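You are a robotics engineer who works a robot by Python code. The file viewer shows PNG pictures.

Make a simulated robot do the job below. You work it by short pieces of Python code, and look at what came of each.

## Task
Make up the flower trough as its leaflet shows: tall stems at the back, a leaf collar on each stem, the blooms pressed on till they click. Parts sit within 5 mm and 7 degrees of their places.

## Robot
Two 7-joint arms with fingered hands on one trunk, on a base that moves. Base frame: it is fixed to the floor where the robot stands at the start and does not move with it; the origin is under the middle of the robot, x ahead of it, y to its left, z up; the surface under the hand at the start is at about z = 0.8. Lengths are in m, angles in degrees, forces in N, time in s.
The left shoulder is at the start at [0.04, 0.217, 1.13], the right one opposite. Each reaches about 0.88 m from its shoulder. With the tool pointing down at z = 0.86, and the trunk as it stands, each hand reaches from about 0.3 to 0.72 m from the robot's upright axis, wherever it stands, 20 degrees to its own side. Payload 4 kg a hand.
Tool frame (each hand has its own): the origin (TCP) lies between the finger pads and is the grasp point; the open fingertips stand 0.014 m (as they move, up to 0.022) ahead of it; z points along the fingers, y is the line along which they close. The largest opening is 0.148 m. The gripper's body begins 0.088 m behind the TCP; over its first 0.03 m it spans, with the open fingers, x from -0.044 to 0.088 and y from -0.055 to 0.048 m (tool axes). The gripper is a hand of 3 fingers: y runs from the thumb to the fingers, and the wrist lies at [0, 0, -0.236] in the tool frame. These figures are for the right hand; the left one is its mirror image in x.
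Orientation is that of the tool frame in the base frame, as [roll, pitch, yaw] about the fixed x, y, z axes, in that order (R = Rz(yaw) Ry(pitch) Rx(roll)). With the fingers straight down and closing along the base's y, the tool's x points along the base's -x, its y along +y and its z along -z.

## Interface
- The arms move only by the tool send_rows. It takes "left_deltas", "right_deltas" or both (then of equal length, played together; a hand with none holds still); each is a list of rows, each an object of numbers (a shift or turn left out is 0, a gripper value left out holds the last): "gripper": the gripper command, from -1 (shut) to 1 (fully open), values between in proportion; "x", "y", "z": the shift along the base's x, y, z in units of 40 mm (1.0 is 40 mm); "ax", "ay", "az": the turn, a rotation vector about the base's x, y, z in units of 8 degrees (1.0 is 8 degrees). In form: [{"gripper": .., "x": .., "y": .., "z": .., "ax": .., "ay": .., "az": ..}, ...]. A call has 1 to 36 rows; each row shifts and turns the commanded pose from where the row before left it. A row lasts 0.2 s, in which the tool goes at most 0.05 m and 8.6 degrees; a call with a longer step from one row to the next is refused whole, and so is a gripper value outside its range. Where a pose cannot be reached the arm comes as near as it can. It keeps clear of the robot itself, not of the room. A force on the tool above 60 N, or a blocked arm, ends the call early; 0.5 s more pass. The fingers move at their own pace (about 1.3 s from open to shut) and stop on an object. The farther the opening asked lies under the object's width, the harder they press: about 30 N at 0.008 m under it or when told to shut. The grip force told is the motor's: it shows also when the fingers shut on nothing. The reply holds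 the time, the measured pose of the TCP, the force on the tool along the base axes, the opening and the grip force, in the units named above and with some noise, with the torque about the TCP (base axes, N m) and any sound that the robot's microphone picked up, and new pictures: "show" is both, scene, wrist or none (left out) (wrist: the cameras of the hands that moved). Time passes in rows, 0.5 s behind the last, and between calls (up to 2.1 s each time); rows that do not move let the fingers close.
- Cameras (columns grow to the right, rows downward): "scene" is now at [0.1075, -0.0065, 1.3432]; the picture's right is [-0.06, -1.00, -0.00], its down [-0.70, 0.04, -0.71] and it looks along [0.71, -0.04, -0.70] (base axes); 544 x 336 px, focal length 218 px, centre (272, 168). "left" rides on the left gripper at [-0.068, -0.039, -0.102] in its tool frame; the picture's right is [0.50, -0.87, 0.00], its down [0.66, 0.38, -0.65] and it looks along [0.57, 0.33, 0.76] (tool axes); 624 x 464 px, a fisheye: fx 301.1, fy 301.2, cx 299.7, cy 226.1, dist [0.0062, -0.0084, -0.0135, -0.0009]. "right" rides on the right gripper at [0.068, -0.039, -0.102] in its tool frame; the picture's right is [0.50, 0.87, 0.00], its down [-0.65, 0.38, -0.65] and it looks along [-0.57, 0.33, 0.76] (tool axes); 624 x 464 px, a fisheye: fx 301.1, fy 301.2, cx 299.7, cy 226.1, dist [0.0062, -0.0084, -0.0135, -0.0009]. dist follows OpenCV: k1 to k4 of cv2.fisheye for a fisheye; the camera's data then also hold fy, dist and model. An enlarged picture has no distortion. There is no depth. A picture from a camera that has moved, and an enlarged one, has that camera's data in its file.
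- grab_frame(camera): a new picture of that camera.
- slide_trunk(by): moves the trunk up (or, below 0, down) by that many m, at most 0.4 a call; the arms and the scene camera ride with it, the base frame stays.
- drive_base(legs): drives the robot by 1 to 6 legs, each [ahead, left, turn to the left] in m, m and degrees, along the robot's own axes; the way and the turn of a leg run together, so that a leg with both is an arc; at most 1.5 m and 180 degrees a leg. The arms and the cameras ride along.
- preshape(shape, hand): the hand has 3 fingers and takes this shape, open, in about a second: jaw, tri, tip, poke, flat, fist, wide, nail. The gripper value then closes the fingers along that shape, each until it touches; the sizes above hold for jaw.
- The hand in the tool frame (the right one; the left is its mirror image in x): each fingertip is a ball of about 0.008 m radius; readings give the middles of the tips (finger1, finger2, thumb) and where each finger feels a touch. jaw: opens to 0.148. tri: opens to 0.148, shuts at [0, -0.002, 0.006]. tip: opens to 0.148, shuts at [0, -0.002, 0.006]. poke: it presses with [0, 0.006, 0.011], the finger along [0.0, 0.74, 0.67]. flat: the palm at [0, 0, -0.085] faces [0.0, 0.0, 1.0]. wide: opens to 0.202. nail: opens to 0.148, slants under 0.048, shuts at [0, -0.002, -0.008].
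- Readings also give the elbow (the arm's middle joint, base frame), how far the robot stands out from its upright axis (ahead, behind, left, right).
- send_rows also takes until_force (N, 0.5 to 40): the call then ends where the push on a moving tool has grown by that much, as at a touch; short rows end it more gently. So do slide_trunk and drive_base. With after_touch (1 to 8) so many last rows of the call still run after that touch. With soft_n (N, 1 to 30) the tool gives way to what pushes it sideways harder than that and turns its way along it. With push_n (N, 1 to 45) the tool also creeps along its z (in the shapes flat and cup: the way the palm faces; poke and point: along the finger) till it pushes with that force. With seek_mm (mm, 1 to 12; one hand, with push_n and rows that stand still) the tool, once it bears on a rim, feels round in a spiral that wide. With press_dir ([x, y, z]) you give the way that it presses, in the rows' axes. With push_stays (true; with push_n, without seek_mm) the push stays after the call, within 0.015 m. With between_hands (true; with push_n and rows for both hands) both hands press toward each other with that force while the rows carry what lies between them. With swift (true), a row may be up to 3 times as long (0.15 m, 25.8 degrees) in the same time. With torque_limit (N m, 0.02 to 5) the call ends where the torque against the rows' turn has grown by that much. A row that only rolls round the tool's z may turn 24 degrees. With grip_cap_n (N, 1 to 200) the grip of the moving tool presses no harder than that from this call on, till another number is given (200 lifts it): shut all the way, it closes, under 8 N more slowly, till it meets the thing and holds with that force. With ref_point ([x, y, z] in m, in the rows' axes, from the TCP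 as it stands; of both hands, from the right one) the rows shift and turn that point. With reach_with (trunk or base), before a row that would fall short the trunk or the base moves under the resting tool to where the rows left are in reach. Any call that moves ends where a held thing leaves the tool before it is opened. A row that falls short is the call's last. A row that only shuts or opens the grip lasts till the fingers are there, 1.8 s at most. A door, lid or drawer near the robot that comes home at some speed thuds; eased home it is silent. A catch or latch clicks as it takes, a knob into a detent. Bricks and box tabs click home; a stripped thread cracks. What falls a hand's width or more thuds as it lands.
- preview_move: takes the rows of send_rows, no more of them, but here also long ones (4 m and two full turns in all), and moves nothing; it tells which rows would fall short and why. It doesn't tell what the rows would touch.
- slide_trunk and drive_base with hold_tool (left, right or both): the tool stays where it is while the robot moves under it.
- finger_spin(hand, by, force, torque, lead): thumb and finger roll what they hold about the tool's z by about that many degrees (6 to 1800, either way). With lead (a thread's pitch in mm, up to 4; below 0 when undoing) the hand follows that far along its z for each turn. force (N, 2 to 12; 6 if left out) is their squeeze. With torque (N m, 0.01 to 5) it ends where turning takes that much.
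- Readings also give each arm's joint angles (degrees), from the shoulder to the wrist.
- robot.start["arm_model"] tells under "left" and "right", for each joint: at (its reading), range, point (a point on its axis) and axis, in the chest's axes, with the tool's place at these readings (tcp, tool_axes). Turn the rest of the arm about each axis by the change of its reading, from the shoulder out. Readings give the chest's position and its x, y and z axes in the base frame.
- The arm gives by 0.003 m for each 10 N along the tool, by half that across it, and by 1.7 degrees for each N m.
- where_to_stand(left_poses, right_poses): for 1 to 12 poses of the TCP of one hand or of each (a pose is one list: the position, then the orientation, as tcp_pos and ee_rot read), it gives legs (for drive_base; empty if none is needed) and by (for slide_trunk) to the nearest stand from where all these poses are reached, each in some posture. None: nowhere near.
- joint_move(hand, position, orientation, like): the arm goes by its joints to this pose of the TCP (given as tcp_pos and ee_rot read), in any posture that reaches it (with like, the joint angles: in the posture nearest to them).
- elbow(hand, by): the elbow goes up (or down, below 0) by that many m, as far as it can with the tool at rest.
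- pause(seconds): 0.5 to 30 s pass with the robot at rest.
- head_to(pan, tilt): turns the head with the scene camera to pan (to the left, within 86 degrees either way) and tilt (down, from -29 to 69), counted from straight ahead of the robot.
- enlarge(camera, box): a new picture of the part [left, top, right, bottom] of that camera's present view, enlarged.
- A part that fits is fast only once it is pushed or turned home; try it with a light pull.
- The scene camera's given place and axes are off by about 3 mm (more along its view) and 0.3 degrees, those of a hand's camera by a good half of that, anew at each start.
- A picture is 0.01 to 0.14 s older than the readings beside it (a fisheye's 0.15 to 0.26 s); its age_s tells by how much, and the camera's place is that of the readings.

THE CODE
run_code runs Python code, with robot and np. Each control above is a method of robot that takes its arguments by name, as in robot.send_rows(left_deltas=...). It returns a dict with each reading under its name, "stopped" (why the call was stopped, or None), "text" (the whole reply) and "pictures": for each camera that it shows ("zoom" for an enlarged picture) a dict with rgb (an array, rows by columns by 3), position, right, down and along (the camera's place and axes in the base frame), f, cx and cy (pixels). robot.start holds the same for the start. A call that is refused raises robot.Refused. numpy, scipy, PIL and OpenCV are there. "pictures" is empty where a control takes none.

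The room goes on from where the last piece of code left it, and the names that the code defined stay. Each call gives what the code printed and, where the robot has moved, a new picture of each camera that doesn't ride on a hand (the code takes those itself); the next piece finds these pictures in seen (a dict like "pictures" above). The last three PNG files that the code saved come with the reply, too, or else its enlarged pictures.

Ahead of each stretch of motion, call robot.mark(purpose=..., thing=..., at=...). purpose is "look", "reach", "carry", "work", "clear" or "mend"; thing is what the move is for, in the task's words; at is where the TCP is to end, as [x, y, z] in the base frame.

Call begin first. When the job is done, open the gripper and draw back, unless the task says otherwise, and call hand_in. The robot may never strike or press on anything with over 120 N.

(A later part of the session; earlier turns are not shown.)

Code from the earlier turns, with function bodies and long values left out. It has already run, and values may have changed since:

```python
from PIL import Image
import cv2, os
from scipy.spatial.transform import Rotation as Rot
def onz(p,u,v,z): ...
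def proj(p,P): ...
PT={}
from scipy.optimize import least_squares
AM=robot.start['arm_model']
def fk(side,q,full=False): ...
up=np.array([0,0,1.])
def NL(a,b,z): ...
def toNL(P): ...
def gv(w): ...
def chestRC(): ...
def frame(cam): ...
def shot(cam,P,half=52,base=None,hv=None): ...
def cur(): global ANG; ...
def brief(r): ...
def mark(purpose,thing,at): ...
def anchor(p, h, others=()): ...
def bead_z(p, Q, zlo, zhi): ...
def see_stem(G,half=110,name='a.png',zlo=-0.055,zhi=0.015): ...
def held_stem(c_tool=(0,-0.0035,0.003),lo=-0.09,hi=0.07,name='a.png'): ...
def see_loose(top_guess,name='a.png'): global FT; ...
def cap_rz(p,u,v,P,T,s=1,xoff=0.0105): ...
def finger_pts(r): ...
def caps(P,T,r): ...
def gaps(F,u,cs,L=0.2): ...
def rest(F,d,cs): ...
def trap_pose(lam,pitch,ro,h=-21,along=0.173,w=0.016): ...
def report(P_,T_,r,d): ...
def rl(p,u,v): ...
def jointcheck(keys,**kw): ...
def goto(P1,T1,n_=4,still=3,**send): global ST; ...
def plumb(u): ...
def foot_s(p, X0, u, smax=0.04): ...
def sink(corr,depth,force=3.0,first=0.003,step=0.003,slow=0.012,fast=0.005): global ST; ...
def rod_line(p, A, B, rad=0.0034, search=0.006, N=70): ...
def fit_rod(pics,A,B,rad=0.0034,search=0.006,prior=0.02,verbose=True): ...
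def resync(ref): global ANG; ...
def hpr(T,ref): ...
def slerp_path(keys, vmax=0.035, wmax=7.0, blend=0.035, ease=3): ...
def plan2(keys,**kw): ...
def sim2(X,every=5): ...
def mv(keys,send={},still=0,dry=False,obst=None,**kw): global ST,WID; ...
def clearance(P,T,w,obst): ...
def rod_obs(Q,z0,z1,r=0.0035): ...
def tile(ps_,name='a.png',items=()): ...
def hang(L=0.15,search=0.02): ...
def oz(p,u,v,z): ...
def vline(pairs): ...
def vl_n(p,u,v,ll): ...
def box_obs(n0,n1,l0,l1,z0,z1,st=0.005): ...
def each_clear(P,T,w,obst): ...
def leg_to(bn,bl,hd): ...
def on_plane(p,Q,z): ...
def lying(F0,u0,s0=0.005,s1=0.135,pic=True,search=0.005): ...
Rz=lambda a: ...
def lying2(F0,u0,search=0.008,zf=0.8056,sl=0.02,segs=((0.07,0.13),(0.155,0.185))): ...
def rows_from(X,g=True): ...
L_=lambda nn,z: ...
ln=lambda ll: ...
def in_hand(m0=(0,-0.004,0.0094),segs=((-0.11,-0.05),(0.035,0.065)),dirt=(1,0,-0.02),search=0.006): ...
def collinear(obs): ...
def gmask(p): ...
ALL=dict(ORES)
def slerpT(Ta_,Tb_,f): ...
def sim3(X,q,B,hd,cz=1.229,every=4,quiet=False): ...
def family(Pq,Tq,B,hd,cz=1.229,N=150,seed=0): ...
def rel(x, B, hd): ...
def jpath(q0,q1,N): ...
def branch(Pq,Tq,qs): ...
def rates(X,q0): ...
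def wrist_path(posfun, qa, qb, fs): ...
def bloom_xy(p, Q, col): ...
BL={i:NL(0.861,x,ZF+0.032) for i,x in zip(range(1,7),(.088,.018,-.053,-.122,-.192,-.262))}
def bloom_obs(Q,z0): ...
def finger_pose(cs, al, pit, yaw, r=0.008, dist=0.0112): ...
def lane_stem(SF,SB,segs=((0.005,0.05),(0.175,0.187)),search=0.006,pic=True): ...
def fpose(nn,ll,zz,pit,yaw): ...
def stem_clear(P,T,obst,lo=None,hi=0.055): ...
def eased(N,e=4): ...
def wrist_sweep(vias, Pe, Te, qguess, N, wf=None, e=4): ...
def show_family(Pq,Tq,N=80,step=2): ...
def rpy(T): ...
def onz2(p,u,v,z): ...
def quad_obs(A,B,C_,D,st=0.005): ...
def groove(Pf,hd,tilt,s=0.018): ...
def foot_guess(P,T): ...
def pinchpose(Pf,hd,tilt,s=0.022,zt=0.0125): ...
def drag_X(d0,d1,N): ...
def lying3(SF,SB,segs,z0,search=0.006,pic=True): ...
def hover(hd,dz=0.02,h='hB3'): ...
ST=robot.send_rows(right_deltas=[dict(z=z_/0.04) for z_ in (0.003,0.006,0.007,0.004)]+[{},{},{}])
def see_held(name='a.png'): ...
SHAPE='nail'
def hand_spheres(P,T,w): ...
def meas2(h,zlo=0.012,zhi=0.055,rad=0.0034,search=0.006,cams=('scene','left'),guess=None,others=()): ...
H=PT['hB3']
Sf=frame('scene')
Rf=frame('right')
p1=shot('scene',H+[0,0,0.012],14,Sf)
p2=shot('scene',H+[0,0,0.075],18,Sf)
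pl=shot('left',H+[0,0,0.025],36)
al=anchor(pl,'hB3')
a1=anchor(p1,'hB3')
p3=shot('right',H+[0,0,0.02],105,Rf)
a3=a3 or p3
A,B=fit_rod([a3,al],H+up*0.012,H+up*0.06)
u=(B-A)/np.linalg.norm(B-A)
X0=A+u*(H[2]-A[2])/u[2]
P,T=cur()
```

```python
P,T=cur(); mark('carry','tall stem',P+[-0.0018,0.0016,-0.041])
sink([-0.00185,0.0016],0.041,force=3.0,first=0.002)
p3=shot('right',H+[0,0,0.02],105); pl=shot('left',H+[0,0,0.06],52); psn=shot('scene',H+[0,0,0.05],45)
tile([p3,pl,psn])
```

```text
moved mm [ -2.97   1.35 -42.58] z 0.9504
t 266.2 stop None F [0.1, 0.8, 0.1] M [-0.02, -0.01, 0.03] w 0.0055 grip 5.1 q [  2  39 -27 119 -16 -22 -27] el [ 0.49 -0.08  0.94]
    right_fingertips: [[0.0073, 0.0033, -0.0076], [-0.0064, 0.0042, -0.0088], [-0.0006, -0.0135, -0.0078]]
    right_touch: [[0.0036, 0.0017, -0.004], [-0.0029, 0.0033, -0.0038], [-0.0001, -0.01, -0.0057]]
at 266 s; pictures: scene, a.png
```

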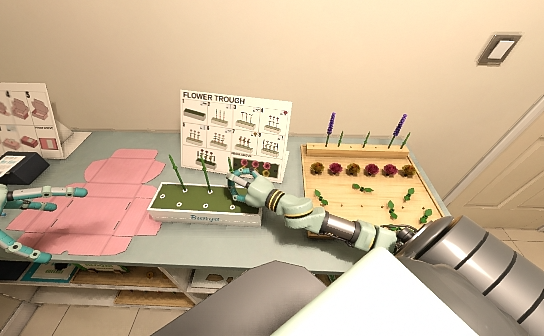

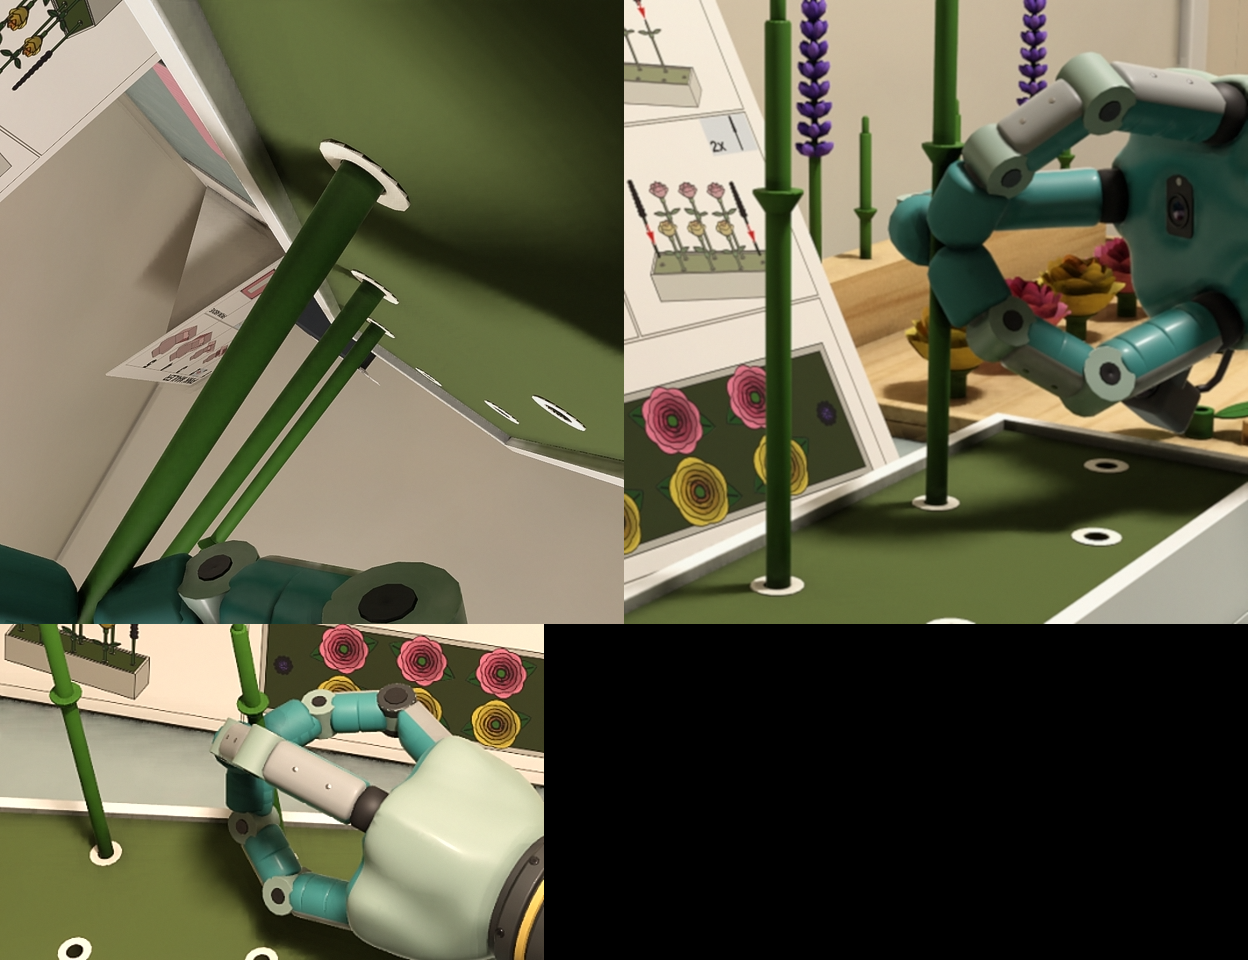

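```python
Sf=frame('scene')
ps=[shot('scene',NL(.739,.089,.82),26,Sf),shot('scene',NL(.789,-.069,.82),26,Sf),shot('scene',NL(.66,-.146,.82),26,Sf),shot('scene',NL(.72,-.24,.82),30,Sf)]
ims=[np.asarray(p['rgb']) for p in ps]
Image.fromarray(np.vstack([np.hstack(ims[:2]),np.hstack(ims[2:])])).save('a.png')
print(np.array(AM['right']['range']))
C,Rb=chestRC(); print(C, toNL(C), toNL(C+Rb@fk('right',np.array(ST['right_joint angles']),True)[2][0]))
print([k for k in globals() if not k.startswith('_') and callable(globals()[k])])
```

```text
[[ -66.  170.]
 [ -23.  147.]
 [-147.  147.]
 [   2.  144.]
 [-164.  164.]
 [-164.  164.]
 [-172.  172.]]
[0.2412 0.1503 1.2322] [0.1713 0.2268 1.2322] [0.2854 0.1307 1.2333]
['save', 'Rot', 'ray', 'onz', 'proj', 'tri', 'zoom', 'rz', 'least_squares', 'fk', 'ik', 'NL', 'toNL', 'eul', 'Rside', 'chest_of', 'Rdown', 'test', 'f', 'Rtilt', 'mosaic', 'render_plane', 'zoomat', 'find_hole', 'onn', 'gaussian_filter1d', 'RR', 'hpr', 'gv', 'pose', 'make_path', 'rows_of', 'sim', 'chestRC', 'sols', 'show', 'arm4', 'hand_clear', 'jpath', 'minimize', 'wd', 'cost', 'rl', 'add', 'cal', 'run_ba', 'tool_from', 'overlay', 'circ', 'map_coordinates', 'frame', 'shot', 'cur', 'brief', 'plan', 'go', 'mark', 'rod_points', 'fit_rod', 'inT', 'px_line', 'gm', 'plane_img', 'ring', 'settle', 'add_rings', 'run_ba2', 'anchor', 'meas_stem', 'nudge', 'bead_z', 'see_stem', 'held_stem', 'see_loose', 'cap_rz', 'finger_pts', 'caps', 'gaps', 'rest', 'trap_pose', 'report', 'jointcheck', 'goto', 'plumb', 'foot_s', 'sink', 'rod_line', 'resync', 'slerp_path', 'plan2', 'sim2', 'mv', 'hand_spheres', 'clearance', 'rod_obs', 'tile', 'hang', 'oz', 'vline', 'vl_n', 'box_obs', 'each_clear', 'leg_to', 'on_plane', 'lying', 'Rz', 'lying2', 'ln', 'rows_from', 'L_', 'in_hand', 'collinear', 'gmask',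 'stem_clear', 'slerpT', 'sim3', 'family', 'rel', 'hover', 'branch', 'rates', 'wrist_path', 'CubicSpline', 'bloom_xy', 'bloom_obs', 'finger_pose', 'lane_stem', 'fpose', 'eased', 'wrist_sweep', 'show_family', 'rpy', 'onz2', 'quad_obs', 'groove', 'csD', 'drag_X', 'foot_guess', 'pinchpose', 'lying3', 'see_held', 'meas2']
at 266 s; pictures: a.png
```

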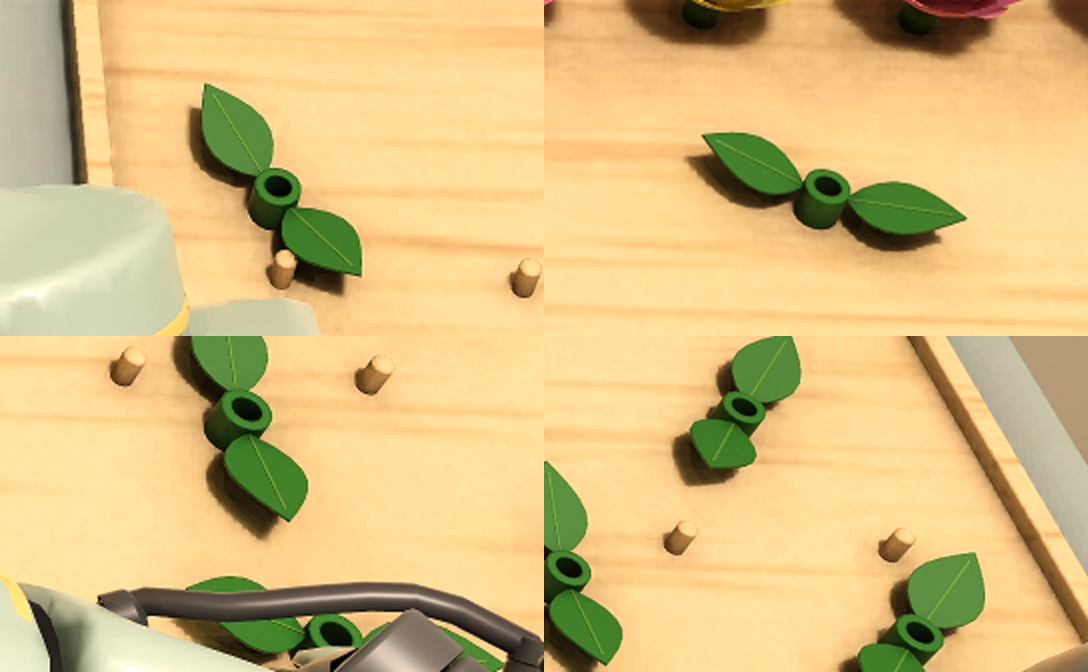

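```python
from scipy.ndimage import label, binary_fill_holes
FL=0.810
def green(p):
    im=np.asarray(p['rgb']).astype(np.float32)+2
    return (im[...,1]>1.25*im[...,0])&(im[...,1]>1.35*im[...,2])
def collar_px(p,Q):
    # hole middle and the two leaf tips of the collar near Q, in pixels
    im=np.asarray(p['rgb']).astype(np.float32); g=green(p); u0=proj(p,Q); s=np.linalg.norm(proj(p,Q+p['right']*0.001)-u0)
    yy,xx=np.mgrid[:g.shape[0],:g.shape[1]]; rr=np.hypot(xx-u0[0],yy-u0[1])/s
    v=cv2.GaussianBlur(im[...,1],(0,0),max(1,s*1.2)); v[rr>12]=999; y,x=np.unravel_index(v.argmin(),v.shape)
    r2=np.hypot(xx-x,yy-y)/s; top=np.percentile(im[...,1][(r2>4.5)&(r2<6)],70); dk=(im[...,1]<(top+v[y,x])/2)&(r2<6)
    lb,_=label(dk); dk=lb==lb[y,x]; hc=np.array([xx[dk].mean(),yy[dk].mean()])
    r2=np.hypot(xx-hc[0],yy-hc[1])/s; m=cv2.dilate((g|dk).astype(np.uint8),np.ones((3,3),np.uint8)); lb,_=label(m); m=(lb==lb[y,x])&g&(r2<50)
    pts=np.c_[xx[m],yy[m]].astype(float); d=np.linalg.norm(pts-hc,axis=1); t1=pts[d.argmax()]; e=(t1-hc)/d.max(); o=(pts-hc)@e<0; t2=pts[o][d[o].argmax()]
    return hc,t1,t2,dk.sum()/s/s
G={'c1':NL(.732,.089,.823),'c2':NL(.782,-.069,.823),'c3':NL(.689,-.146,.823),'c5':NL(.755,-.228,.823)}
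obs={}; ims=[]
for k,Q in G.items():
    p=shot('scene',Q,26,Sf); hc,t1,t2,ar=collar_px(p,Q); obs[k]=(p,hc,t1,t2); print(k,hc.round(1),t1,t2,round(ar,1),toNL(onz(p,*hc,.823)))
    im=np.asarray(p['rgb']).astype(np.uint8).copy()
    for t in (hc,t1,t2): cv2.drawMarker(im,tuple(int(round(x)) for x in t),(255,0,0),cv2.MARKER_CROSS,10,1)
    ims.append(im)
Image.fromarray(np.vstack([np.hstack(ims[:2]),np.hstack(ims[2:])])).save('a.png')
def res(x):
    r=[]
    for i,(k,(p,hc,t1,t2)) in enumerate(obs.items()):
        c=np.r_[x[2+3*i:4+3*i],.823]; e=np.array([np.cos(x[4+3*i]),np.sin(x[4+3*i]),0])
        r+=list(proj(p,c)-hc)+list(proj(p,c+e*x[0]+up*x[1])-t1)+list(proj(p,c-e*x[0]+up*x[1])-t2)
    return np.array(r)
x0=[.04,.005]
for k,(p,hc,t1,t2) in obs.items():
    c=onz(p,*hc,.823); d=onz(p,*t1,.828)-onz(p,*t2,.828); x0+=[c[0],c[1],np.arctan2(d[1],d[0])]
s=least_squares(res,x0,x_scale=1e-3,loss='soft_l1'); print(s.x[:2]*1e3,s.fun.round(1))
for i,k in enumerate(obs): print(k,toNL(np.r_[s.x[2+3*i:4+3*i],.823]),np.degrees(s.x[4+3*i])%180)
```

```text
c1 [277.8 174. ] [205.  73.] [360. 262.] 39.6 [0.7301 0.0874 0.823 ]
c2 [271.5 173.9] [408. 206.] [147. 124.] 38.0 [ 0.7797 -0.0699  0.823 ]
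c3 [270.5 169.1] [244.  48.] [313. 280.] 40.9 [ 0.6878 -0.1468  0.823 ]
c5 [279.4 164.7] [332.  81.] [239. 234.] 38.6 [ 0.7557 -0.2292  0.823 ]
[38.3546  4.5739] [-0.2 -0.1 -0.1 -0.5  0.3  0.5 -0.2  0.1  0.3 -0.  -0.1 -0.1  0.1 -0.1 -0.1  0.2 -0.  -0.1  0.1  0.2 -0.5  0.8  0.3 -0.9]
c1 [0.7301 0.0875 0.823 ] 8.089849419161956
c2 [ 0.7797 -0.0698  0.823 ] 46.95194093824088
c3 [ 0.6878 -0.1469  0.823 ] 153.58635310327156
c5 [ 0.7557 -0.2293  0.823 ] 118.30127910328994
at 266 s; pictures: a.png
```

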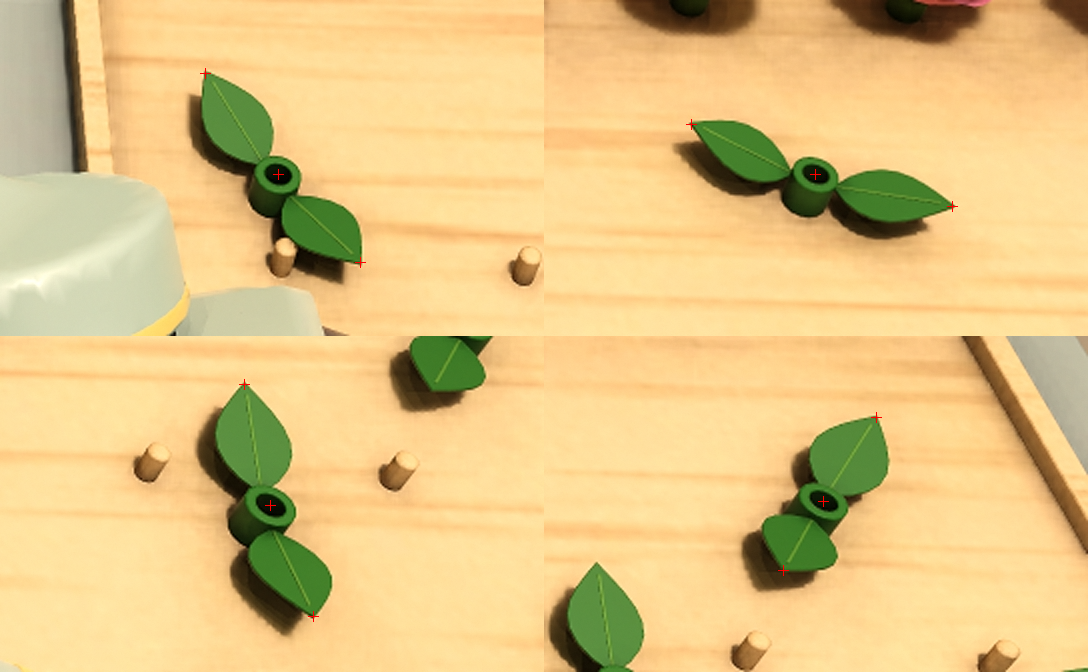

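```python
CO={}
for i,k in enumerate(obs): CO[k]=(np.r_[s.x[2+3*i:4+3*i],FL],np.degrees(s.x[4+3*i])%180)
def TD(psi,tilt=0,tiltx=0):
    # fingers down, tool y at heading psi; tilt leans the wrist toward the thumb's side
    y=np.array([np.cos(np.radians(psi)),np.sin(np.radians(psi)),0]); z=-up; x=np.cross(y,z); T=np.c_[x,y,z]
    return T@Rot.from_euler('x',-tilt,degrees=True).as_matrix()@Rot.from_euler('y',tiltx,degrees=True).as_matrix()
print(TD(0,20).round(2))
C,Rb=chestRC(); hc=np.degrees(np.arctan2(Rb[1,0],Rb[0,0])); print(hc)
def fam(Pq,Tq,N=60,sgn=None):
    C,Rb=chestRC(); hc=np.degrees(np.arctan2(Rb[1,0],Rb[0,0]))
    try: f_=family(Pq,Tq,C,hc,cz=C[2],N=N)
    except Exception: print('   none'); return
    out=[(toNL(Rb@fk('right',q,True)[2][3]+C),q) for q in f_ if sgn is None or q[5]*sgn>0]; out.sort(key=lambda o:-o[0][2]); last=None
    for e,q in out:
        if last is None or np.linalg.norm(e-last)>0.05: print('   ',np.round(q).astype(int),'el',e.round(2)); last=e
for nm,Pq,Tq in [('c2',CO['c2'][0]+up*.016,TD(-43)),('hB1',np.r_[PT['hB1'][:2],1.055],TD(-2)),('hB2',np.r_[PT['hB2'][:2],1.055],TD(-42)),('hB3',np.r_[PT['hB3'][:2],1.055],TD(-2)),('c5',CO['c5'][0]+up*.016,TD(28))]:
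    print(nm); fam(Pq,Tq,sgn=-1)
```

```text
[[ 0.    0.94  0.34]
 [ 1.    0.    0.  ]
 [ 0.    0.34 -0.94]]
15.302357608207078
c2
    [-59 124 -18  89 161 -23  31] el [ 0.66 -0.06  1.31]
    [ 107   37  144   89 -113  -34  -32] el [0.69 0.05 1.29]
    [ 98  27 133  89 -88 -51 -37] el [0.69 0.11 1.26]
    [ 107   85 -144   89  110  -63   77] el [ 0.59 -0.19  1.23]
    [-10  78  -7  89 103 -87  84] el [ 0.55 -0.2   1.15]
    [  69   13  101   89  -38 -101  -16] el [0.65 0.18 1.1 ]
    [  45   14   76   89   10 -139   23] el [0.6  0.13 0.99]
    [   2   45   27   89   97 -143   93] el [ 0.51 -0.12  0.99]
    [  41   15   72   89   21 -146   33] el [0.59 0.12 0.98]
hB1
    [ 110    0 -133   49  161  -90   79] el [0.6  0.3  1.34]
    [  97    6  -95   48  135 -112   97] el [0.62 0.28 1.28]
    [  78   -3  -37   48  112 -160  121] el [0.6  0.32 1.18]
hB2
    [ 122   10 -144   76  159  -72  114] el [0.61 0.23 1.4 ]
    [ 107   20 -112   76  139  -96  136] el [0.66 0.19 1.33]
    [  97   22  -92   76  133 -113  147] el [0.67 0.19 1.27]
    [  82   20  -64   76  133 -143  166] el [0.67 0.2  1.2 ]
hB3
    [ 127   22 -144   93  148  -67   78] el [0.63 0.15 1.42]
    [ 116   32 -122   93  137  -86   94] el [0.67 0.11 1.36]
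    [ 104   36 -102   93  134 -104  106] el [0.69 0.1  1.3 ]
    [  78   32  -60   93  143 -150  136] el [0.69 0.12 1.18]
c5
    [ -57  115  -36   74 -161  -34  -83] el [ 0.63 -0.12  1.29]
    [146  76 144  74 154 -39 -50] el [ 0.59 -0.18  1.28]
    [ 104   53  136   74 -112  -47 -108] el [ 0.67 -0.05  1.26]
    [  88   98 -125   74  120  -64  -23] el [ 0.52 -0.23  1.22]
    [-56  75  35  74 110 -80 -16] el [ 0.5  -0.24  1.17]
    [  60   35  104   74  -33 -106  -91] el [0.66 0.03 1.09]
    [ 157  122 -140   74   96 -115   -9] el [ 0.48 -0.21  1.06]
    [  -2   45   54   74   83 -142  -10] el [ 0.5  -0.14  0.99]
    [  24   35   74   74   45 -148  -35] el [ 0.56 -0.04  0.98]
at 266 s; pictures: none, as the robot has not moved
```

```python
print(list(ALL.keys()))
ALL['B3']=rod_obs(PT['hB3'],.868,1.033,0.0045)
P,T=cur(); WID=0.0055
Pw=P-T[:,2]*0.10+up*0.06
keys=[(P,T,0.026),(P-T[:,2]*0.022,T,0.026),(Pw,T,0.026)]
X=slerp_path([(P,T,0.026)]+keys[1:],blend=0.012)
print([each_clear(x[0],x[1],x[2],{k:ALL[k] for k in ('B3','trough','end')}) for x in X])
Qw,rt,e=rates(X,ST['right_joint angles']); print(Qw[-1].round(),rt.round(1),e)
SH=SHAPE; SHAPE='jaw'; print('open jaw there',each_clear(Pw,T,0.148,ALL))
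Pa=CO['c2'][0]+up*0.10; Ta=TD(-43)
qa,e=branch(Pa,Ta,[0,75,-15,89,-70,87,-96]); print(qa.round(),e)
SHAPE=SH
```

```text
['s2', 's7', 's3', 's5', 's8', 'wall', 'rack', 'rim', 'leaflet', 'B1', 'B2', 'trough', 'b1', 'b2', 'b3', 'b4', 'end', 'tray']
[{'B3': 1.6, 'trough': 5.8, 'end': 6.6}, {'B3': 6.6, 'trough': 12.9, 'end': 15.1}, {'B3': 22.3, 'trough': 19.0, 'end': 32.4}, {'B3': 44.7, 'trough': 37.8, 'end': 43.9}, {'B3': 67.7, 'trough': 57.5, 'end': 57.7}, {'B3': 83.2, 'trough': 71.7, 'end': 71.9}, {'B3': 91.0, 'trough': 79.5, 'end': 79.8}]
[-16.  50. -14. 139. -13. -28. -22.] [4.2 3.2 3.3 5.7 1.5 2.6 1.5] 6.356532203560297e-05
open jaw there {'s2': 306.8, 's7': 490.7, 's3': 355.8, 's5': 433.8, 's8': 535.0, 'wall': 457.0, 'rack': 293.5, 'rim': 420.2, 'leaflet': 160.7, 'B1': 229.4, 'B2': 153.1, 'trough': 50.9, 'b1': 230.4, 'b2': 262.1, 'b3': 307.5, 'b4': 357.5, 'end': 55.4, 'tray': 114.6, 'B3': 90.4}
[  15.   94.  -37.   95. -110.   80. -142.] 2.7781111172724066e-05
at 266 s; pictures: none, as the robot has not moved
```

```python
SHAPE='jaw'
ALL['floor']=box_obs(.59,1.02,-.32,.14,.80,.81,0.01)
for seed in ([-10,78,-7,89,-77,87,-96],[-10,70,0,95,-70,100,-90],[0,62,5,95,-70,115,-85],[20,85,-45,95,-100,75,-130]):
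    qa,e=branch(Pa,Ta,seed); J=jpath(Qw[-1],qa,12)
    print(qa.round(),'el',toNL(Rb@fk('right',qa,True)[2][3]+C).round(2),'minclr',min((round(clearance(a,b,0.148,ALL)[0]*1e3),clearance(a,b,0.148,ALL)[1]) for a,b in J))
    print('   ',[toNL(a).round(2).tolist() for a,b in J[::2]])
    X=slerp_path([(Pa,Ta,.02),(CO['c2'][0]+up*.016,Ta,.02),(CO['c2'][0]+up*.1,Ta,.02),(NL(.70,.2,1.08),TD(-20),.02),(np.r_[PT['hB1'][:2],1.07],TD(-2),.02)])
    Q,rt,e=rates(X,qa); print('    carry end',Q[-1].round(),'rates',rt.round(),round(e,4),'q6 range',Q[:,5].min().round(),Q[:,5].max().round(),'el',toNL(Rb@fk('right',Q[-1],True)[2][3]+C).round(2))
SHAPE='nail'
```

```text
[   6.   96.  -29.   95. -108.   78. -141.] el [ 0.56 -0.21  1.26] minclr (8, 'tray')
    [[0.65, 0.3, 1.01], [0.65, 0.31, 1.01], [0.65, 0.3, 0.98], [0.66, 0.26, 0.94], [0.69, 0.18, 0.89], [0.74, 0.07, 0.88], [0.78, -0.07, 0.91]]
    carry end [  90.    4.  -70.   48. -151.  132. -169.] rates [12.  7.  7. 10. 11. 16.  5.] 0.0002 q6 range 76.0 158.0 el [0.62 0.29 1.24]
[   9.   95.  -32.   95. -109.   79. -142.] el [ 0.56 -0.21  1.25] minclr (9, 'tray')
    [[0.65, 0.3, 1.01], [0.65, 0.31, 1.01], [0.65, 0.31, 0.99], [0.66, 0.27, 0.94], [0.69, 0.19, 0.89], [0.74, 0.07, 0.88], [0.78, -0.07, 0.91]]
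    carry end [  90.    4.  -70.   48. -151.  132. -169.] rates [10.  6.  6. 10.  9. 13.  4.] 0.0002 q6 range 75.0 157.0 el [0.62 0.29 1.24]
[  12.   95.  -34.   95. -110.   80. -142.] el [ 0.56 -0.21  1.25] minclr (10, 'tray')
    [[0.65, 0.3, 1.01], [0.65, 0.32, 1.01], [0.65, 0.31, 0.99], [0.66, 0.27, 0.94], [0.69, 0.19, 0.89], [0.74, 0.07, 0.88], [0.78, -0.07, 0.91]]
    carry end [  90.    4.  -70.   48. -151.  132. -169.] rates [10.  6.  6. 10.  8. 13.  4.] 0.0002 q6 range 75.0 157.0 el [0.62 0.29 1.24]
[  24.   94.  -45.   95. -112.   82. -142.] el [ 0.56 -0.21  1.24] minclr (12, 'tray')
    [[0.65, 0.3, 1.01], [0.64, 0.32, 1.02], [0.64, 0.32, 0.99], [0.65, 0.28, 0.94], [0.69, 0.2, 0.9], [0.74, 0.08, 0.88], [0.78, -0.07, 0.91]]
    carry end [  90.    4.  -70.   48. -151.  132. -169.] rates [ 8.  6.  4. 10.  6. 10.  3.] 0.0002 q6 range 74.0 154.0 el [0.62 0.29 1.24]
at 266 s; pictures: none, as the robot has not moved
```

```python
a=AM['right']; 
ax=np.array(a['axis']); print([round(np.degrees(np.arccos(ax[i]@ax[i+1]/np.linalg.norm(ax[i])/np.linalg.norm(ax[i+1]))),1) for i in range(6)])
for nm,Pq,Tq in [('c2',CO['c2'][0]+up*.06,TD(-43)),('hB1',np.r_[PT['hB1'][:2],1.055],TD(-2)),('hB2',np.r_[PT['hB2'][:2],1.055],TD(-42)),('hB3',np.r_[PT['hB3'][:2],1.055],TD(-2))]:
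    print(nm); fam(Pq,Tq,N=100,sgn=1)
print(robot.where_to_stand(right_poses=[list(np.r_[PT['hB1'][:2],1.06])+list(rpy(TD(-2))),list(CO['c5'][0]+up*.016)+list(rpy(TD(-152)))]))
```

```text
[np.float64(90.0), np.float64(90.0), np.float64(90.0), np.float64(90.0), np.float64(60.0), np.float64(60.0)]
c2
    [-55 135 -31  93   5  25 169] el [ 0.66 -0.02  1.35]
    [-63 143 -38  93  38  32 139] el [0.68 0.04 1.34]
    [ -31  102   -8   93  -95   59 -136] el [ 0.59 -0.18  1.28]
    [  26   90  -51   93 -112   77 -141] el [ 0.56 -0.2   1.22]
    [ 86  16 110  93  71  84 104] el [0.68 0.17 1.2 ]
    [ 50  14  75  93  71 147  86] el [0.62 0.14 1.02]
    [  3  48  29  93 157 157 152] el [ 0.53 -0.13  1.  ]
    [ 45  16  70  93  66 161  79] el [0.6  0.12 1.  ]
hB1
    [ 113   -3 -144   49  -58   85 -157] el [0.58 0.31 1.35]
    [ 104    4 -115   48  -94   99 -154] el [0.61 0.29 1.31]
    [  94    6  -86   49 -130  118 -160] el [0.63 0.29 1.26]
hB2
    [ 122   10 -144   76  -60   72 -106] el [0.61 0.23 1.4 ]
    [ 112   18 -121   76  -89   88 -101] el [0.65 0.2  1.35]
    [  99   22  -96   76 -116  109 -105] el [0.67 0.19 1.29]
    [  89   22  -78   76 -138  127 -114] el [0.67 0.19 1.24]
hB3
    [ 127   22 -144   93  -69   67 -139] el [0.63 0.15 1.42]
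    [ 106   35 -105   93 -108  101 -138] el [0.68 0.1  1.31]
    [  92   36  -83   93 -130  122 -147] el [0.69 0.11 1.25]
{'stopped': None, 'text': 'legs: [[0.0, -0.075, 0.0], [0.0, 0.0, 30.0]]\nby: 0.0', 'legs': [[0.0, -0.075, 0.0], [0.0, 0.0, 30.0]], 'by': 0.0, 'pictures': {}}
at 266 s; pictures: scene
```

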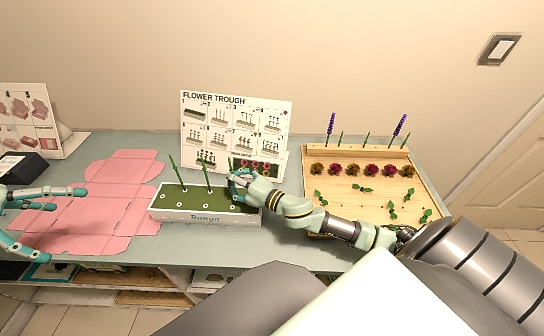

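```python
def wts(*ps):
    r=robot.where_to_stand(right_poses=[list(map(float,p))+list(map(float,rpy(t))) for p,t in ps]); return r['text'].replace('\n',' ')
for h,psi in (('hB1',-2),('hB2',-42),('hB3',-2)):
    for z in (1.06,0.985):
        print(h,z,wts((np.r_[PT[h][:2],z],TD(psi))),'| flipped',wts((np.r_[PT[h][:2],z],TD(psi-180))))
for h,psi in (('hF1',-2),('hF2',-42),('hF3',-2)):
    print(h,wts((np.r_[PT[h][:2],0.97],TD(psi,15))))
for k,psi in (('c5',-152),('c5',28),('c2',-43),('c1',-82),('c3',-116)): print(k,psi,wts((CO[k][0]+up*.016,TD(psi))))
print([ln for ln in ST['text'].split('\n') if ln.startswith(('stands','trunk','robot','chest','left joints','left_joint','left_tcp','left_ee'))])
```

```text
hB1 1.06 legs: [[0.075, 0.15, 0.0]] by: 0.0 | flipped legs: [[0.075, 0.15, 0.0]] by: 0.0
hB1 0.985 legs: [[0.075, 0.075, 0.0]] by: 0.0 | flipped legs: [[0.075, 0.075, 0.0]] by: 0.0
hB2 1.06 legs: [[0.0, 0.0, 15.0]] by: 0.0 | flipped legs: [[0.0, 0.0, 15.0]] by: 0.0
hB2 0.985 legs: [[0.0, 0.0, 15.0]] by: 0.0 | flipped legs: [[0.0, 0.0, 15.0]] by: 0.0
hB3 1.06 legs: [] by: 0.0 | flipped legs: [] by: 0.0
hB3 0.985 legs: [] by: 0.0 | flipped legs: [] by: 0.0
hF1 legs: [[0.0, 0.075, 0.0]] by: 0.0
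hF2 legs: [] by: 0.0
hF3 legs: [] by: 0.0
c5 -152 legs: [[0.0, -0.075, 0.0]] by: 0.0
c5 28 legs: [[0.0, -0.075, 0.0]] by: 0.0
c2 -43 legs: [] by: 0.0
c1 -82 legs: [] by: 0.0
c3 -116 legs: [] by: 0.0
['left_tcp_pos: [0.7355, 0.5076, 1.0138]', 'left_ee_rot: [160.9, -29.6, -42.9]', 'left_joint angles: [80.7, 44.0, -77.0, 72.8, -95.4, 95.5, 23.8]', 'trunk travel left (down, up): [-0.403, 0.103]', 'robot x, y, heading: [0.2358, 0.1479, 15.4]', 'stands out: [0.662, 0.276, 0.521, 0.513]', 'chest position: [0.2412, 0.1503, 1.2322]', 'chest axes: [[0.9645, 0.2639, -0.0038], [-0.2639, 0.9645, -0.0002], [0.0037, 0.0012, 1.0]]']
at 266 s; pictures: scene
```

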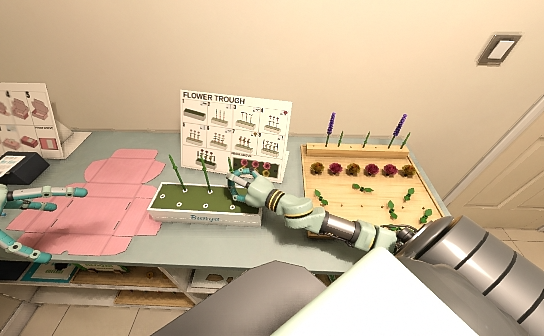

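```python
def pvw(keys):
    P,T=cur(); X=slerp_path([(P,T,0.)]+[(p,t,0.) for p,t in keys],vmax=0.05,wmax=12,ease=1); rows=rows_from(X,g=False)
    return robot.preview_move(right_deltas=rows)['text']
P,T=cur()
for nm,Pq,Tq in [('hB1',np.r_[PT['hB1'][:2],1.06],TD(-2)),('hB1',np.r_[PT['hB1'][:2],.985],TD(-2)),('hB2',np.r_[PT['hB2'][:2],1.06],TD(-42)),('c5',CO['c5'][0]+up*.016,TD(-152))]:
    print(nm,pvw([(Pw,T),(Pq,Tq)])[-700:]); print()
```

```text
hB1 right hand would fall short: row 4, 5, 6, 7, 8 (row 4: joint 4 at its end (1 is at the shoulder); short by 0.011 m and 6.0 degrees; another posture of the arm reaches the last pose; with reach_with the robot looks for a place from which the rows are in reach)
right fingertips at the last pose, as now bent (base frame): [[0.862, 0.269, 1.067], [0.862, 0.255, 1.067], [0.844, 0.262, 1.067]]

hB1 every row is in reach
right fingertips at the last pose, as now bent (base frame): [[0.862, 0.269, 0.992], [0.862, 0.255, 0.992], [0.844, 0.262, 0.992]]

hB2 right hand would fall short: row 4, 5, 6, 7, 11, 12, 13, 14, 15, 16, 17 (row 4: joint 4 at its end (1 is at the shoulder); short by 0.003 m and 3.0 degrees; another posture of the arm reaches the last pose; with reach_with the robot looks for a place from which the rows are in reach)
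right fingertips at the last pose, as now bent (base frame): [[0.833, 0.186, 1.067], [0.825, 0.175, 1.067], [0.815, 0.193, 1.067]]

c5 every row is in reach
right fingertips at the last pose, as now bent (base frame): [[0.624, -0.493, 0.833], [0.617, -0.481, 0.833], [0.637, -0.478, 0.833]]
at 266 s; pictures: scene
```

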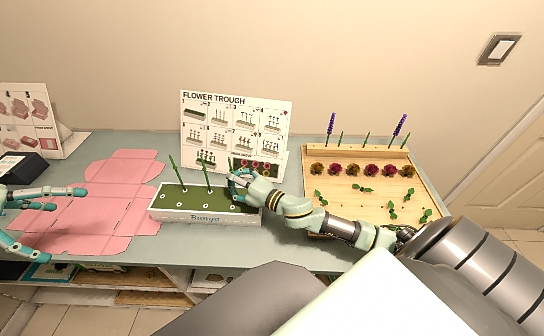

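```python
SHAPE='jaw'
def simp(keys,q0,every=4,**kw):
    X=slerp_path(keys,**kw); Q,rt,e=rates(X,q0); C,Rb=chestRC()
    for i in list(range(0,len(X)-1,every))+[len(X)-1]: print('  ',i,toNL(X[i][0]).round(2),Q[i].round().astype(int),'el',toNL(Rb@fk('right',Q[i],True)[2][3]+C).round(2))
    print('   rates',rt.round(),'err',round(e,4)); return Q[-1]
q1=simp([(Pw,T,.1),(NL(.70,.10,1.0),slerpT(T,Ta,0.55),.1),(Pa,Ta,.05)],Qw[-1])
for seed in ([-10,78,-7,89,103,-87,84],[20,85,-45,95,110,-70,80],[50,85,-80,95,110,-60,80]):
    qa,e=branch(Pa,Ta,seed); J=jpath(Qw[-1],qa,12)
    print(qa.round(),'minclr',min((round(clearance(a,b,0.148,ALL)[0]*1e3),clearance(a,b,0.148,ALL)[1]) for a,b in J),[toNL(a).round(2).tolist() for a,b in J[::2]])
    simp([(Pa,Ta,.02),(NL(.70,.2,1.08),TD(-20),.02),(np.r_[PT['hB1'][:2],1.07],TD(-2),.02)],qa)
SHAPE='nail'
```

```text
0 [0.65 0.3  1.01] [-16  50 -14 139 -13 -28 -22] el [ 0.46 -0.17  0.99]
   4 [0.66 0.26 1.01] [-25  38  -3 141  -8 -33 -19] el [ 0.38 -0.16  0.96]
   8 [0.67 0.2  1.01] [-24  10  16 141  23 -40 -42] el [ 0.27 -0.06  0.89]
   12 [0.69 0.14 1.  ] [  1 -20  50 141  51 -76 -58] el [0.29 0.17 0.88]
   16 [0.71 0.08 0.99] [  67  -20   83  141    4 -119  -64] el [0.53 0.35 1.1 ]
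   20 [0.74 0.02 0.96] [  74  -12   91  136  -13 -110  -58] el [0.58 0.32 1.13]
   24 [ 0.76 -0.04  0.93] [  78    3   93  111  -36 -106  -33] el [0.64 0.24 1.15]
   27 [ 0.78 -0.07  0.91] [  79   13   96   95  -46 -106  -17] el [0.67 0.19 1.16]
   rates [33. 11. 14.  8. 31. 30. 11.] err 0.0808
[ -8.  99. -21.  95. 118. -71.  80.] minclr (-8, 'b3') [[0.65, 0.3, 1.01], [0.7, 0.26, 0.93], [0.73, 0.2, 0.87], [0.76, 0.12, 0.83], [0.77, 0.04, 0.83], [0.78, -0.03, 0.86], [0.78, -0.07, 0.91]]
   0 [ 0.78 -0.07  0.91] [ -8  99 -21  95 118 -71  80] el [ 0.57 -0.2   1.28]
   4 [0.76 0.01 0.96] [-19 104  -2 108 119 -78  92] el [ 0.58 -0.18  1.31]
   8 [0.72 0.13 1.03] [-30 121  15 116 129 -74  96] el [ 0.61 -0.1   1.39]
   12 [0.7  0.25 1.08] [-39 139  29 111 140 -71  95] el [0.62 0.01 1.44]
   16 [0.7  0.38 1.07] [-63 144  62  97 136 -88 105] el [0.67 0.09 1.36]
   20 [0.71 0.52 1.07] [-63 144  62  99 125 -64  93] el [0.67 0.09 1.36]
   22 [0.71 0.55 1.07] [-63 144  61  99 123 -59  90] el [0.67 0.09 1.36]
   rates [ 9.  5. 14.  5.  3. 11.  7.] err 0.1294
[ 22.  94. -43.  95. 115. -82.  84.] minclr (-8, 'floor') [[0.65, 0.3, 1.01], [0.7, 0.28, 0.94], [0.74, 0.23, 0.88], [0.77, 0.16, 0.85], [0.79, 0.07, 0.84], [0.79, -0.01, 0.86], [0.78, -0.07, 0.91]]
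   0 [ 0.78 -0.07  0.91] [ 22  94 -43  95 115 -82  84] el [ 0.56 -0.21  1.24]
   4 [0.76 0.01 0.96] [  29   88  -33  108  119 -104  103] el [ 0.57 -0.2   1.22]
   8 [0.72 0.13 1.03] [  57   71  -42  116  142 -141  136] el [ 0.63 -0.12  1.18]
   12 [0.7  0.25 1.08] [  79   53  -58  111  154 -150  151] el [ 0.68 -0.01  1.2 ]
   16 [0.7  0.38 1.07] [  81   32  -60   92  148 -154  148] el [0.69 0.13 1.2 ]
   20 [0.71 0.52 1.07] [  81    7  -50   60  131 -161  133] el [0.63 0.27 1.19]
   22 [0.71 0.55 1.07] [  81   -2  -39   48  116 -161  122] el [0.6  0.32 1.2 ]
   rates [ 9.  7.  6. 10.  9. 11.  9.] err 0.0002
[ 57.  93. -75.  95. 115. -85.  86.] minclr (-7, 'tray') [[0.65, 0.3, 1.01], [0.69, 0.3, 0.95], [0.74, 0.27, 0.89], [0.78, 0.2, 0.86], [0.81, 0.1, 0.86], [0.81, 0.01, 0.88], [0.78, -0.07, 0.91]]
   0 [ 0.78 -0.07  0.91] [ 57  93 -75  95 115 -85  86] el [ 0.56 -0.21  1.23]
   4 [0.76 0.01 0.96] [  62   89  -68  108  119 -102  102] el [ 0.57 -0.2   1.23]
   8 [0.72 0.13 1.03] [  75   75  -65  116  136 -126  126] el [ 0.63 -0.13  1.21]
   12 [0.7  0.25 1.08] [  87   56  -71  111  146 -135  139] el [ 0.68 -0.02  1.23]
   16 [0.7  0.38 1.07] [  87   34  -71   93  140 -137  136] el [0.69 0.12 1.23]
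   20 [0.71 0.52 1.07] [  86   10  -65   61  129 -141  120] el [0.64 0.26 1.22]
   22 [0.71 0.55 1.07] [  87    3  -61   48  121 -140  111] el [0.62 0.3  1.23]
   rates [ 4.  7.  3. 10.  5.  6.  6.] err 0.0002
at 266 s; pictures: none, as the robot has not moved
```

```python
SHAPE='jaw'
def branchq1(Pq,Tq,seed):
    return branch(Pq,Tq,seed)
for z in (0.96,1.0):
  for seed in ([85,90,-100,100,115,-85,86],[100,90,-118,100,115,-85,86],[110,90,-130,100,115,-85,86]):
    Pa=np.r_[CO['c2'][0][:2],z]; qa,e=branch(Pa,Ta,seed); J=jpath(Qw[-1],qa,16)
    print(z,qa.round(),'minclr',min((round(clearance(a,b,0.148,ALL)[0]*1e3),clearance(a,b,0.148,ALL)[1]) for a,b in J),[toNL(a).round(2).tolist() for a,b in J[::4]])
    X=slerp_path([(Pa,Ta,.02),(CO['c2'][0]+up*.016,Ta,.02),(CO['c2'][0]+up*.1,Ta,.02),(NL(.70,.2,1.08),TD(-20),.02),(np.r_[PT['hB1'][:2],1.07],TD(-2),.02)])
    Q,rt,e=rates(X,qa); print('    carry end',Q[-1].round(),'rates',rt.round(),round(e,4),'min',Q.min(0).round(),'max',Q.max(0).round())
for i in range(1,7):
    k='b%d'%i if 'b1' in BL else i
    q,e=branch(np.r_[BL[k][:2],.845],TD(-21),[100,90,-118,100,115,-85,86]); print(i,toNL(BL[k]).round(3),q.round(),round(e,4))
SHAPE='nail'
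```

```text
0.96 [  89.   94.  -96.   97.  120. -100.   92.] minclr (-1, 'leaflet') [[0.65, 0.3, 1.01], [0.72, 0.31, 0.94], [0.81, 0.21, 0.91], [0.84, 0.05, 0.93], [0.78, -0.07, 0.96]]
    carry end [  96.    5.  -86.   48.  132. -120.  101.] rates [ 3.  6.  4. 10.  4.  9.  5.] 0.0001 min [  80.    5. -108.   48.  110. -120.   81.] max [104.  94. -86. 116. 140. -74. 127.]
0.96 [ 106.   95. -112.   97.  120. -102.   93.] minclr (3, 'leaflet') [[0.65, 0.3, 1.01], [0.72, 0.32, 0.95], [0.82, 0.22, 0.92], [0.85, 0.04, 0.95], [0.78, -0.07, 0.96]]
    carry end [ 100.    5.  -99.   48.  139. -111.   95.] rates [ 4.  6.  4. 10.  3. 10.  5.] 0.0001 min [  97.    5. -125.   48.  110. -111.   81.] max [116.  95. -99. 116. 139. -74. 120.]
0.96 [ 117.   95. -122.   97.  120. -104.   93.] minclr (4, 'leaflet') [[0.65, 0.3, 1.01], [0.72, 0.33, 0.95], [0.83, 0.22, 0.93], [0.86, 0.03, 0.96], [0.78, -0.07, 0.96]]
    carry end [ 103.    4. -108.   48.  144. -105.   91.] rates [ 5.  6.  5. 10.  3. 11.  5.] 0.0002 min [ 103.    4. -136.   48.  110. -105.   81.] max [ 124.   95. -108.  116.  144.  -73.  116.]
1.0 [  92.   95.  -91.   97.  126. -110.   97.] minclr (-3, 'leaflet') [[0.65, 0.3, 1.01], [0.74, 0.31, 0.95], [0.83, 0.2, 0.93], [0.85, 0.04, 0.96], [0.78, -0.07, 1.0]]
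    carry end [  96.    5.  -86.   48.  132. -120.  101.] rates [ 4.  7.  4. 10.  4.  9.  5.] 0.0001 min [  80.    5. -108.   48.  110. -120.   81.] max [104.  95. -86. 116. 140. -73. 127.]
1.0 [ 109.   95. -106.   97.  126. -113.   98.] minclr (0, 'leaflet') [[0.65, 0.3, 1.01], [0.74, 0.32, 0.96], [0.83, 0.21, 0.94], [0.85, 0.04, 0.98], [0.78, -0.07, 1.0]]
    carry end [ 101.    5. -100.   48.  139. -110.   95.] rates [ 4.  6.  5. 10.  4. 10.  5.] 0.0002 min [  97.    5. -125.   48.  110. -113.   81.] max [ 116.   95. -100.  116.  139.  -73.  120.]
1.0 [ 120.   95. -116.   97.  126. -115.   99.] minclr (2, 'leaflet') [[0.65, 0.3, 1.01], [0.74, 0.32, 0.96], [0.84, 0.21, 0.96], [0.86, 0.03, 0.99], [0.78, -0.07, 1.0]]
    carry end [ 103.    4. -108.   48.  145. -105.   91.] rates [ 5.  6.  5. 10.  5. 11.  5.] 0.0002 min [ 103.    4. -137.   48.  110. -115.   81.] max [ 124.   95. -108.  116.  145.  -72.  115.]
1 [0.86  0.089 0.844] [  89.   62. -121.   73.  119.  -70.   64.] 0.0
2 [0.86  0.019 0.844] [  90.   69. -122.   72.  120.  -70.   56.] 0.0
3 [ 0.861 -0.053  0.844] [  89.   75. -122.   68.  123.  -70.   45.] 0.0
4 [ 0.861 -0.122  0.844] [  88.   78. -123.   60.  129.  -70.   32.] 0.0
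5 [ 0.861 -0.192  0.844] [  84.   78. -126.   46.  140.  -71.   16.] 0.0001
6 [ 0.861 -0.262  0.844] [  60.   69. -110.   11.  161.  -85.   -3.] 0.0021
at 266 s; pictures: none, as the robot has not moved
```

```python
SHAPE='nail'
P,T=cur(); Pa=np.r_[CO['c2'][0][:2],0.96]; qa,e=branch(Pa,Ta,[106,95,-112,97,120,-102,93]); res_=[]
OB={k:ALL[k] for k in ('leaflet','B3','trough','end','tray','b1','b2','b3','s2','s3','rack','floor')}
for n_,l_,z_ in [(.65,.30,1.01),(.66,.28,1.06),(.68,.24,1.06),(.70,.20,1.05),(.66,.26,1.0),(.68,.2,1.0)]:
  for fr in (0,0.15):
    Pw=NL(n_,l_,z_); Tw=slerpT(T,Ta,fr)
    X=slerp_path([(P,T,0.026),(P-T[:,2]*0.03,T,0.026),(Pw,Tw,0.026)],blend=0.015); Qw,rt,e=rates(X,ST['right_joint angles'])
    J=jpath(Qw[-1],qa,16); cl=[clearance(a,b,0.026,OB) for a,b in J]; i=int(np.argmin([c[0] for c in cl]))
    print((n_,l_,z_),fr,Qw[-1].round(),round(e,4),round(cl[i][0]*1e3),cl[i][1],[toNL(a).round(2).tolist() for a,b in J[4:13:4]])
```

```text
(0.65, 0.3, 1.01) 0 [-16.  50. -14. 138. -14. -27. -22.] 0.0001 27 leaflet [[0.73, 0.32, 0.95], [0.82, 0.22, 0.92], [0.85, 0.04, 0.95]]
(0.65, 0.3, 1.01) 0.15 [-16.  26. -11. 141.  -7. -43. -24.] 0.0198 -10 B3 [[0.67, 0.4, 0.95], [0.77, 0.31, 0.91], [0.84, 0.09, 0.94]]
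(0.66, 0.28, 1.06) 0 [-19.  56.  -4. 141.  -7. -24. -21.] 0.01 36 leaflet [[0.74, 0.3, 0.99], [0.83, 0.2, 0.95], [0.85, 0.04, 0.96]]
(0.66, 0.28, 1.06) 0.15 [-16.  26.   1. 141.  11. -36. -38.] 0.046 -8 B3 [[0.68, 0.4, 0.99], [0.76, 0.33, 0.94], [0.83, 0.12, 0.96]]
(0.68, 0.24, 1.06) 0 [-32.  60.   9. 140. -10. -19. -15.] 0.0001 39 leaflet [[0.76, 0.27, 1.0], [0.84, 0.19, 0.96], [0.85, 0.03, 0.96]]
(0.68, 0.24, 1.06) 0.15 [-22.  37.   8. 141.  14. -32. -31.] 0.0378 15 B3 [[0.71, 0.35, 0.99], [0.78, 0.29, 0.94], [0.84, 0.1, 0.96]]
(0.7, 0.2, 1.05) 0 [-41.  58.  20. 134. -14.  -6. -17.] 0.0001 28 leaflet [[0.78, 0.25, 1.0], [0.85, 0.2, 0.96], [0.86, 0.04, 0.96]]
(0.7, 0.2, 1.05) 0.15 [-31.  45.  15. 141.   8. -30. -18.] 0.0205 34 leaflet [[0.74, 0.3, 0.98], [0.8, 0.24, 0.94], [0.84, 0.07, 0.96]]
(0.66, 0.26, 1.0) 0 [-27.  50.  -2. 135. -18. -15. -21.] 0.0001 22 leaflet [[0.74, 0.31, 0.95], [0.83, 0.22, 0.93], [0.86, 0.05, 0.95]]
(0.66, 0.26, 1.0) 0.15 [-23.  32.  -4. 141.  -7. -37. -19.] 0.0149 7 B3 [[0.69, 0.36, 0.94], [0.78, 0.29, 0.91], [0.84, 0.09, 0.94]]
(0.68, 0.2, 1.0) 0 [-39.  50.  14. 131. -21.   0. -22.] 0.0001 16 leaflet [[0.76, 0.28, 0.97], [0.84, 0.23, 0.94], [0.87, 0.06, 0.95]]
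(0.68, 0.2, 1.0) 0.15 [-34.  40.   8. 141.  -7. -30. -12.] 0.0059 25 leaflet [[0.72, 0.31, 0.94], [0.79, 0.25, 0.91], [0.84, 0.07, 0.94]]
at 266 s; pictures: none, as the robot has not moved
```

```python
P,T=cur(); Pw=NL(.68,.25,1.06)
mark('clear','tall stem',Pw)
X=slerp_path([(P,T,0.028),(P-T[:,2]*0.035,T,0.028),(Pw,T,0.028)],blend=0.015)
rows=[dict(gripper=gv(0.028)),dict(gripper=gv(0.028))]+rows_from(X)
print(min(clearance(x[0],x[1],x[2],OB)[0] for x in X), robot.preview_move(right_deltas=rows)['text'][:100])
ST=robot.send_rows(right_deltas=rows,until_force=None) if False else robot.send_rows(right_deltas=rows); WID=0.028; brief(ST)
pl=shot('left',PT['hB3']+[0,0,0.085],60); psn=shot('scene',PT['hB2']+[0,0,0.07],60); tile([pl,psn])
print(bead_z(pl,PT['hB3'],.955,.995))
P,T=cur(); Pa=NL(.76,-.06,.97); qa,e=branch(Pa,Ta,[106,95,-112,97,120,-102,93]); J=jpath(np.array(ST['right_joint angles']),qa,16); print(qa.round(),min((round(clearance(a,b,0.028,OB)[0]*1e3),clearance(a,b,0.028,OB)[1]) for a,b in J))
```

```text
0.002561285812770683 every row is in reach
right fingertips at the last pose, as now bent (base frame): [[0.716, -0.012, 
t 269.6 stop None F [-0.4, 0.2, 0.2] M [0.05, 0.02, 0.03] w 0.0265 grip 0.0 q [-28  60   6 141  -9 -22 -15] el [ 0.47 -0.22  1.06]
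    right_fingertips: [[0.019, 0.0111, -0.0085], [-0.0192, 0.0108, -0.0082], [0.0002, -0.0216, -0.0073]]
(np.float64(0.9762499999999976), np.float32(11.989147))
[ 107.   96. -110.  102.  121. -106.   98.] (53, 'leaflet')
at 270 s; pictures: scene, a.png
```

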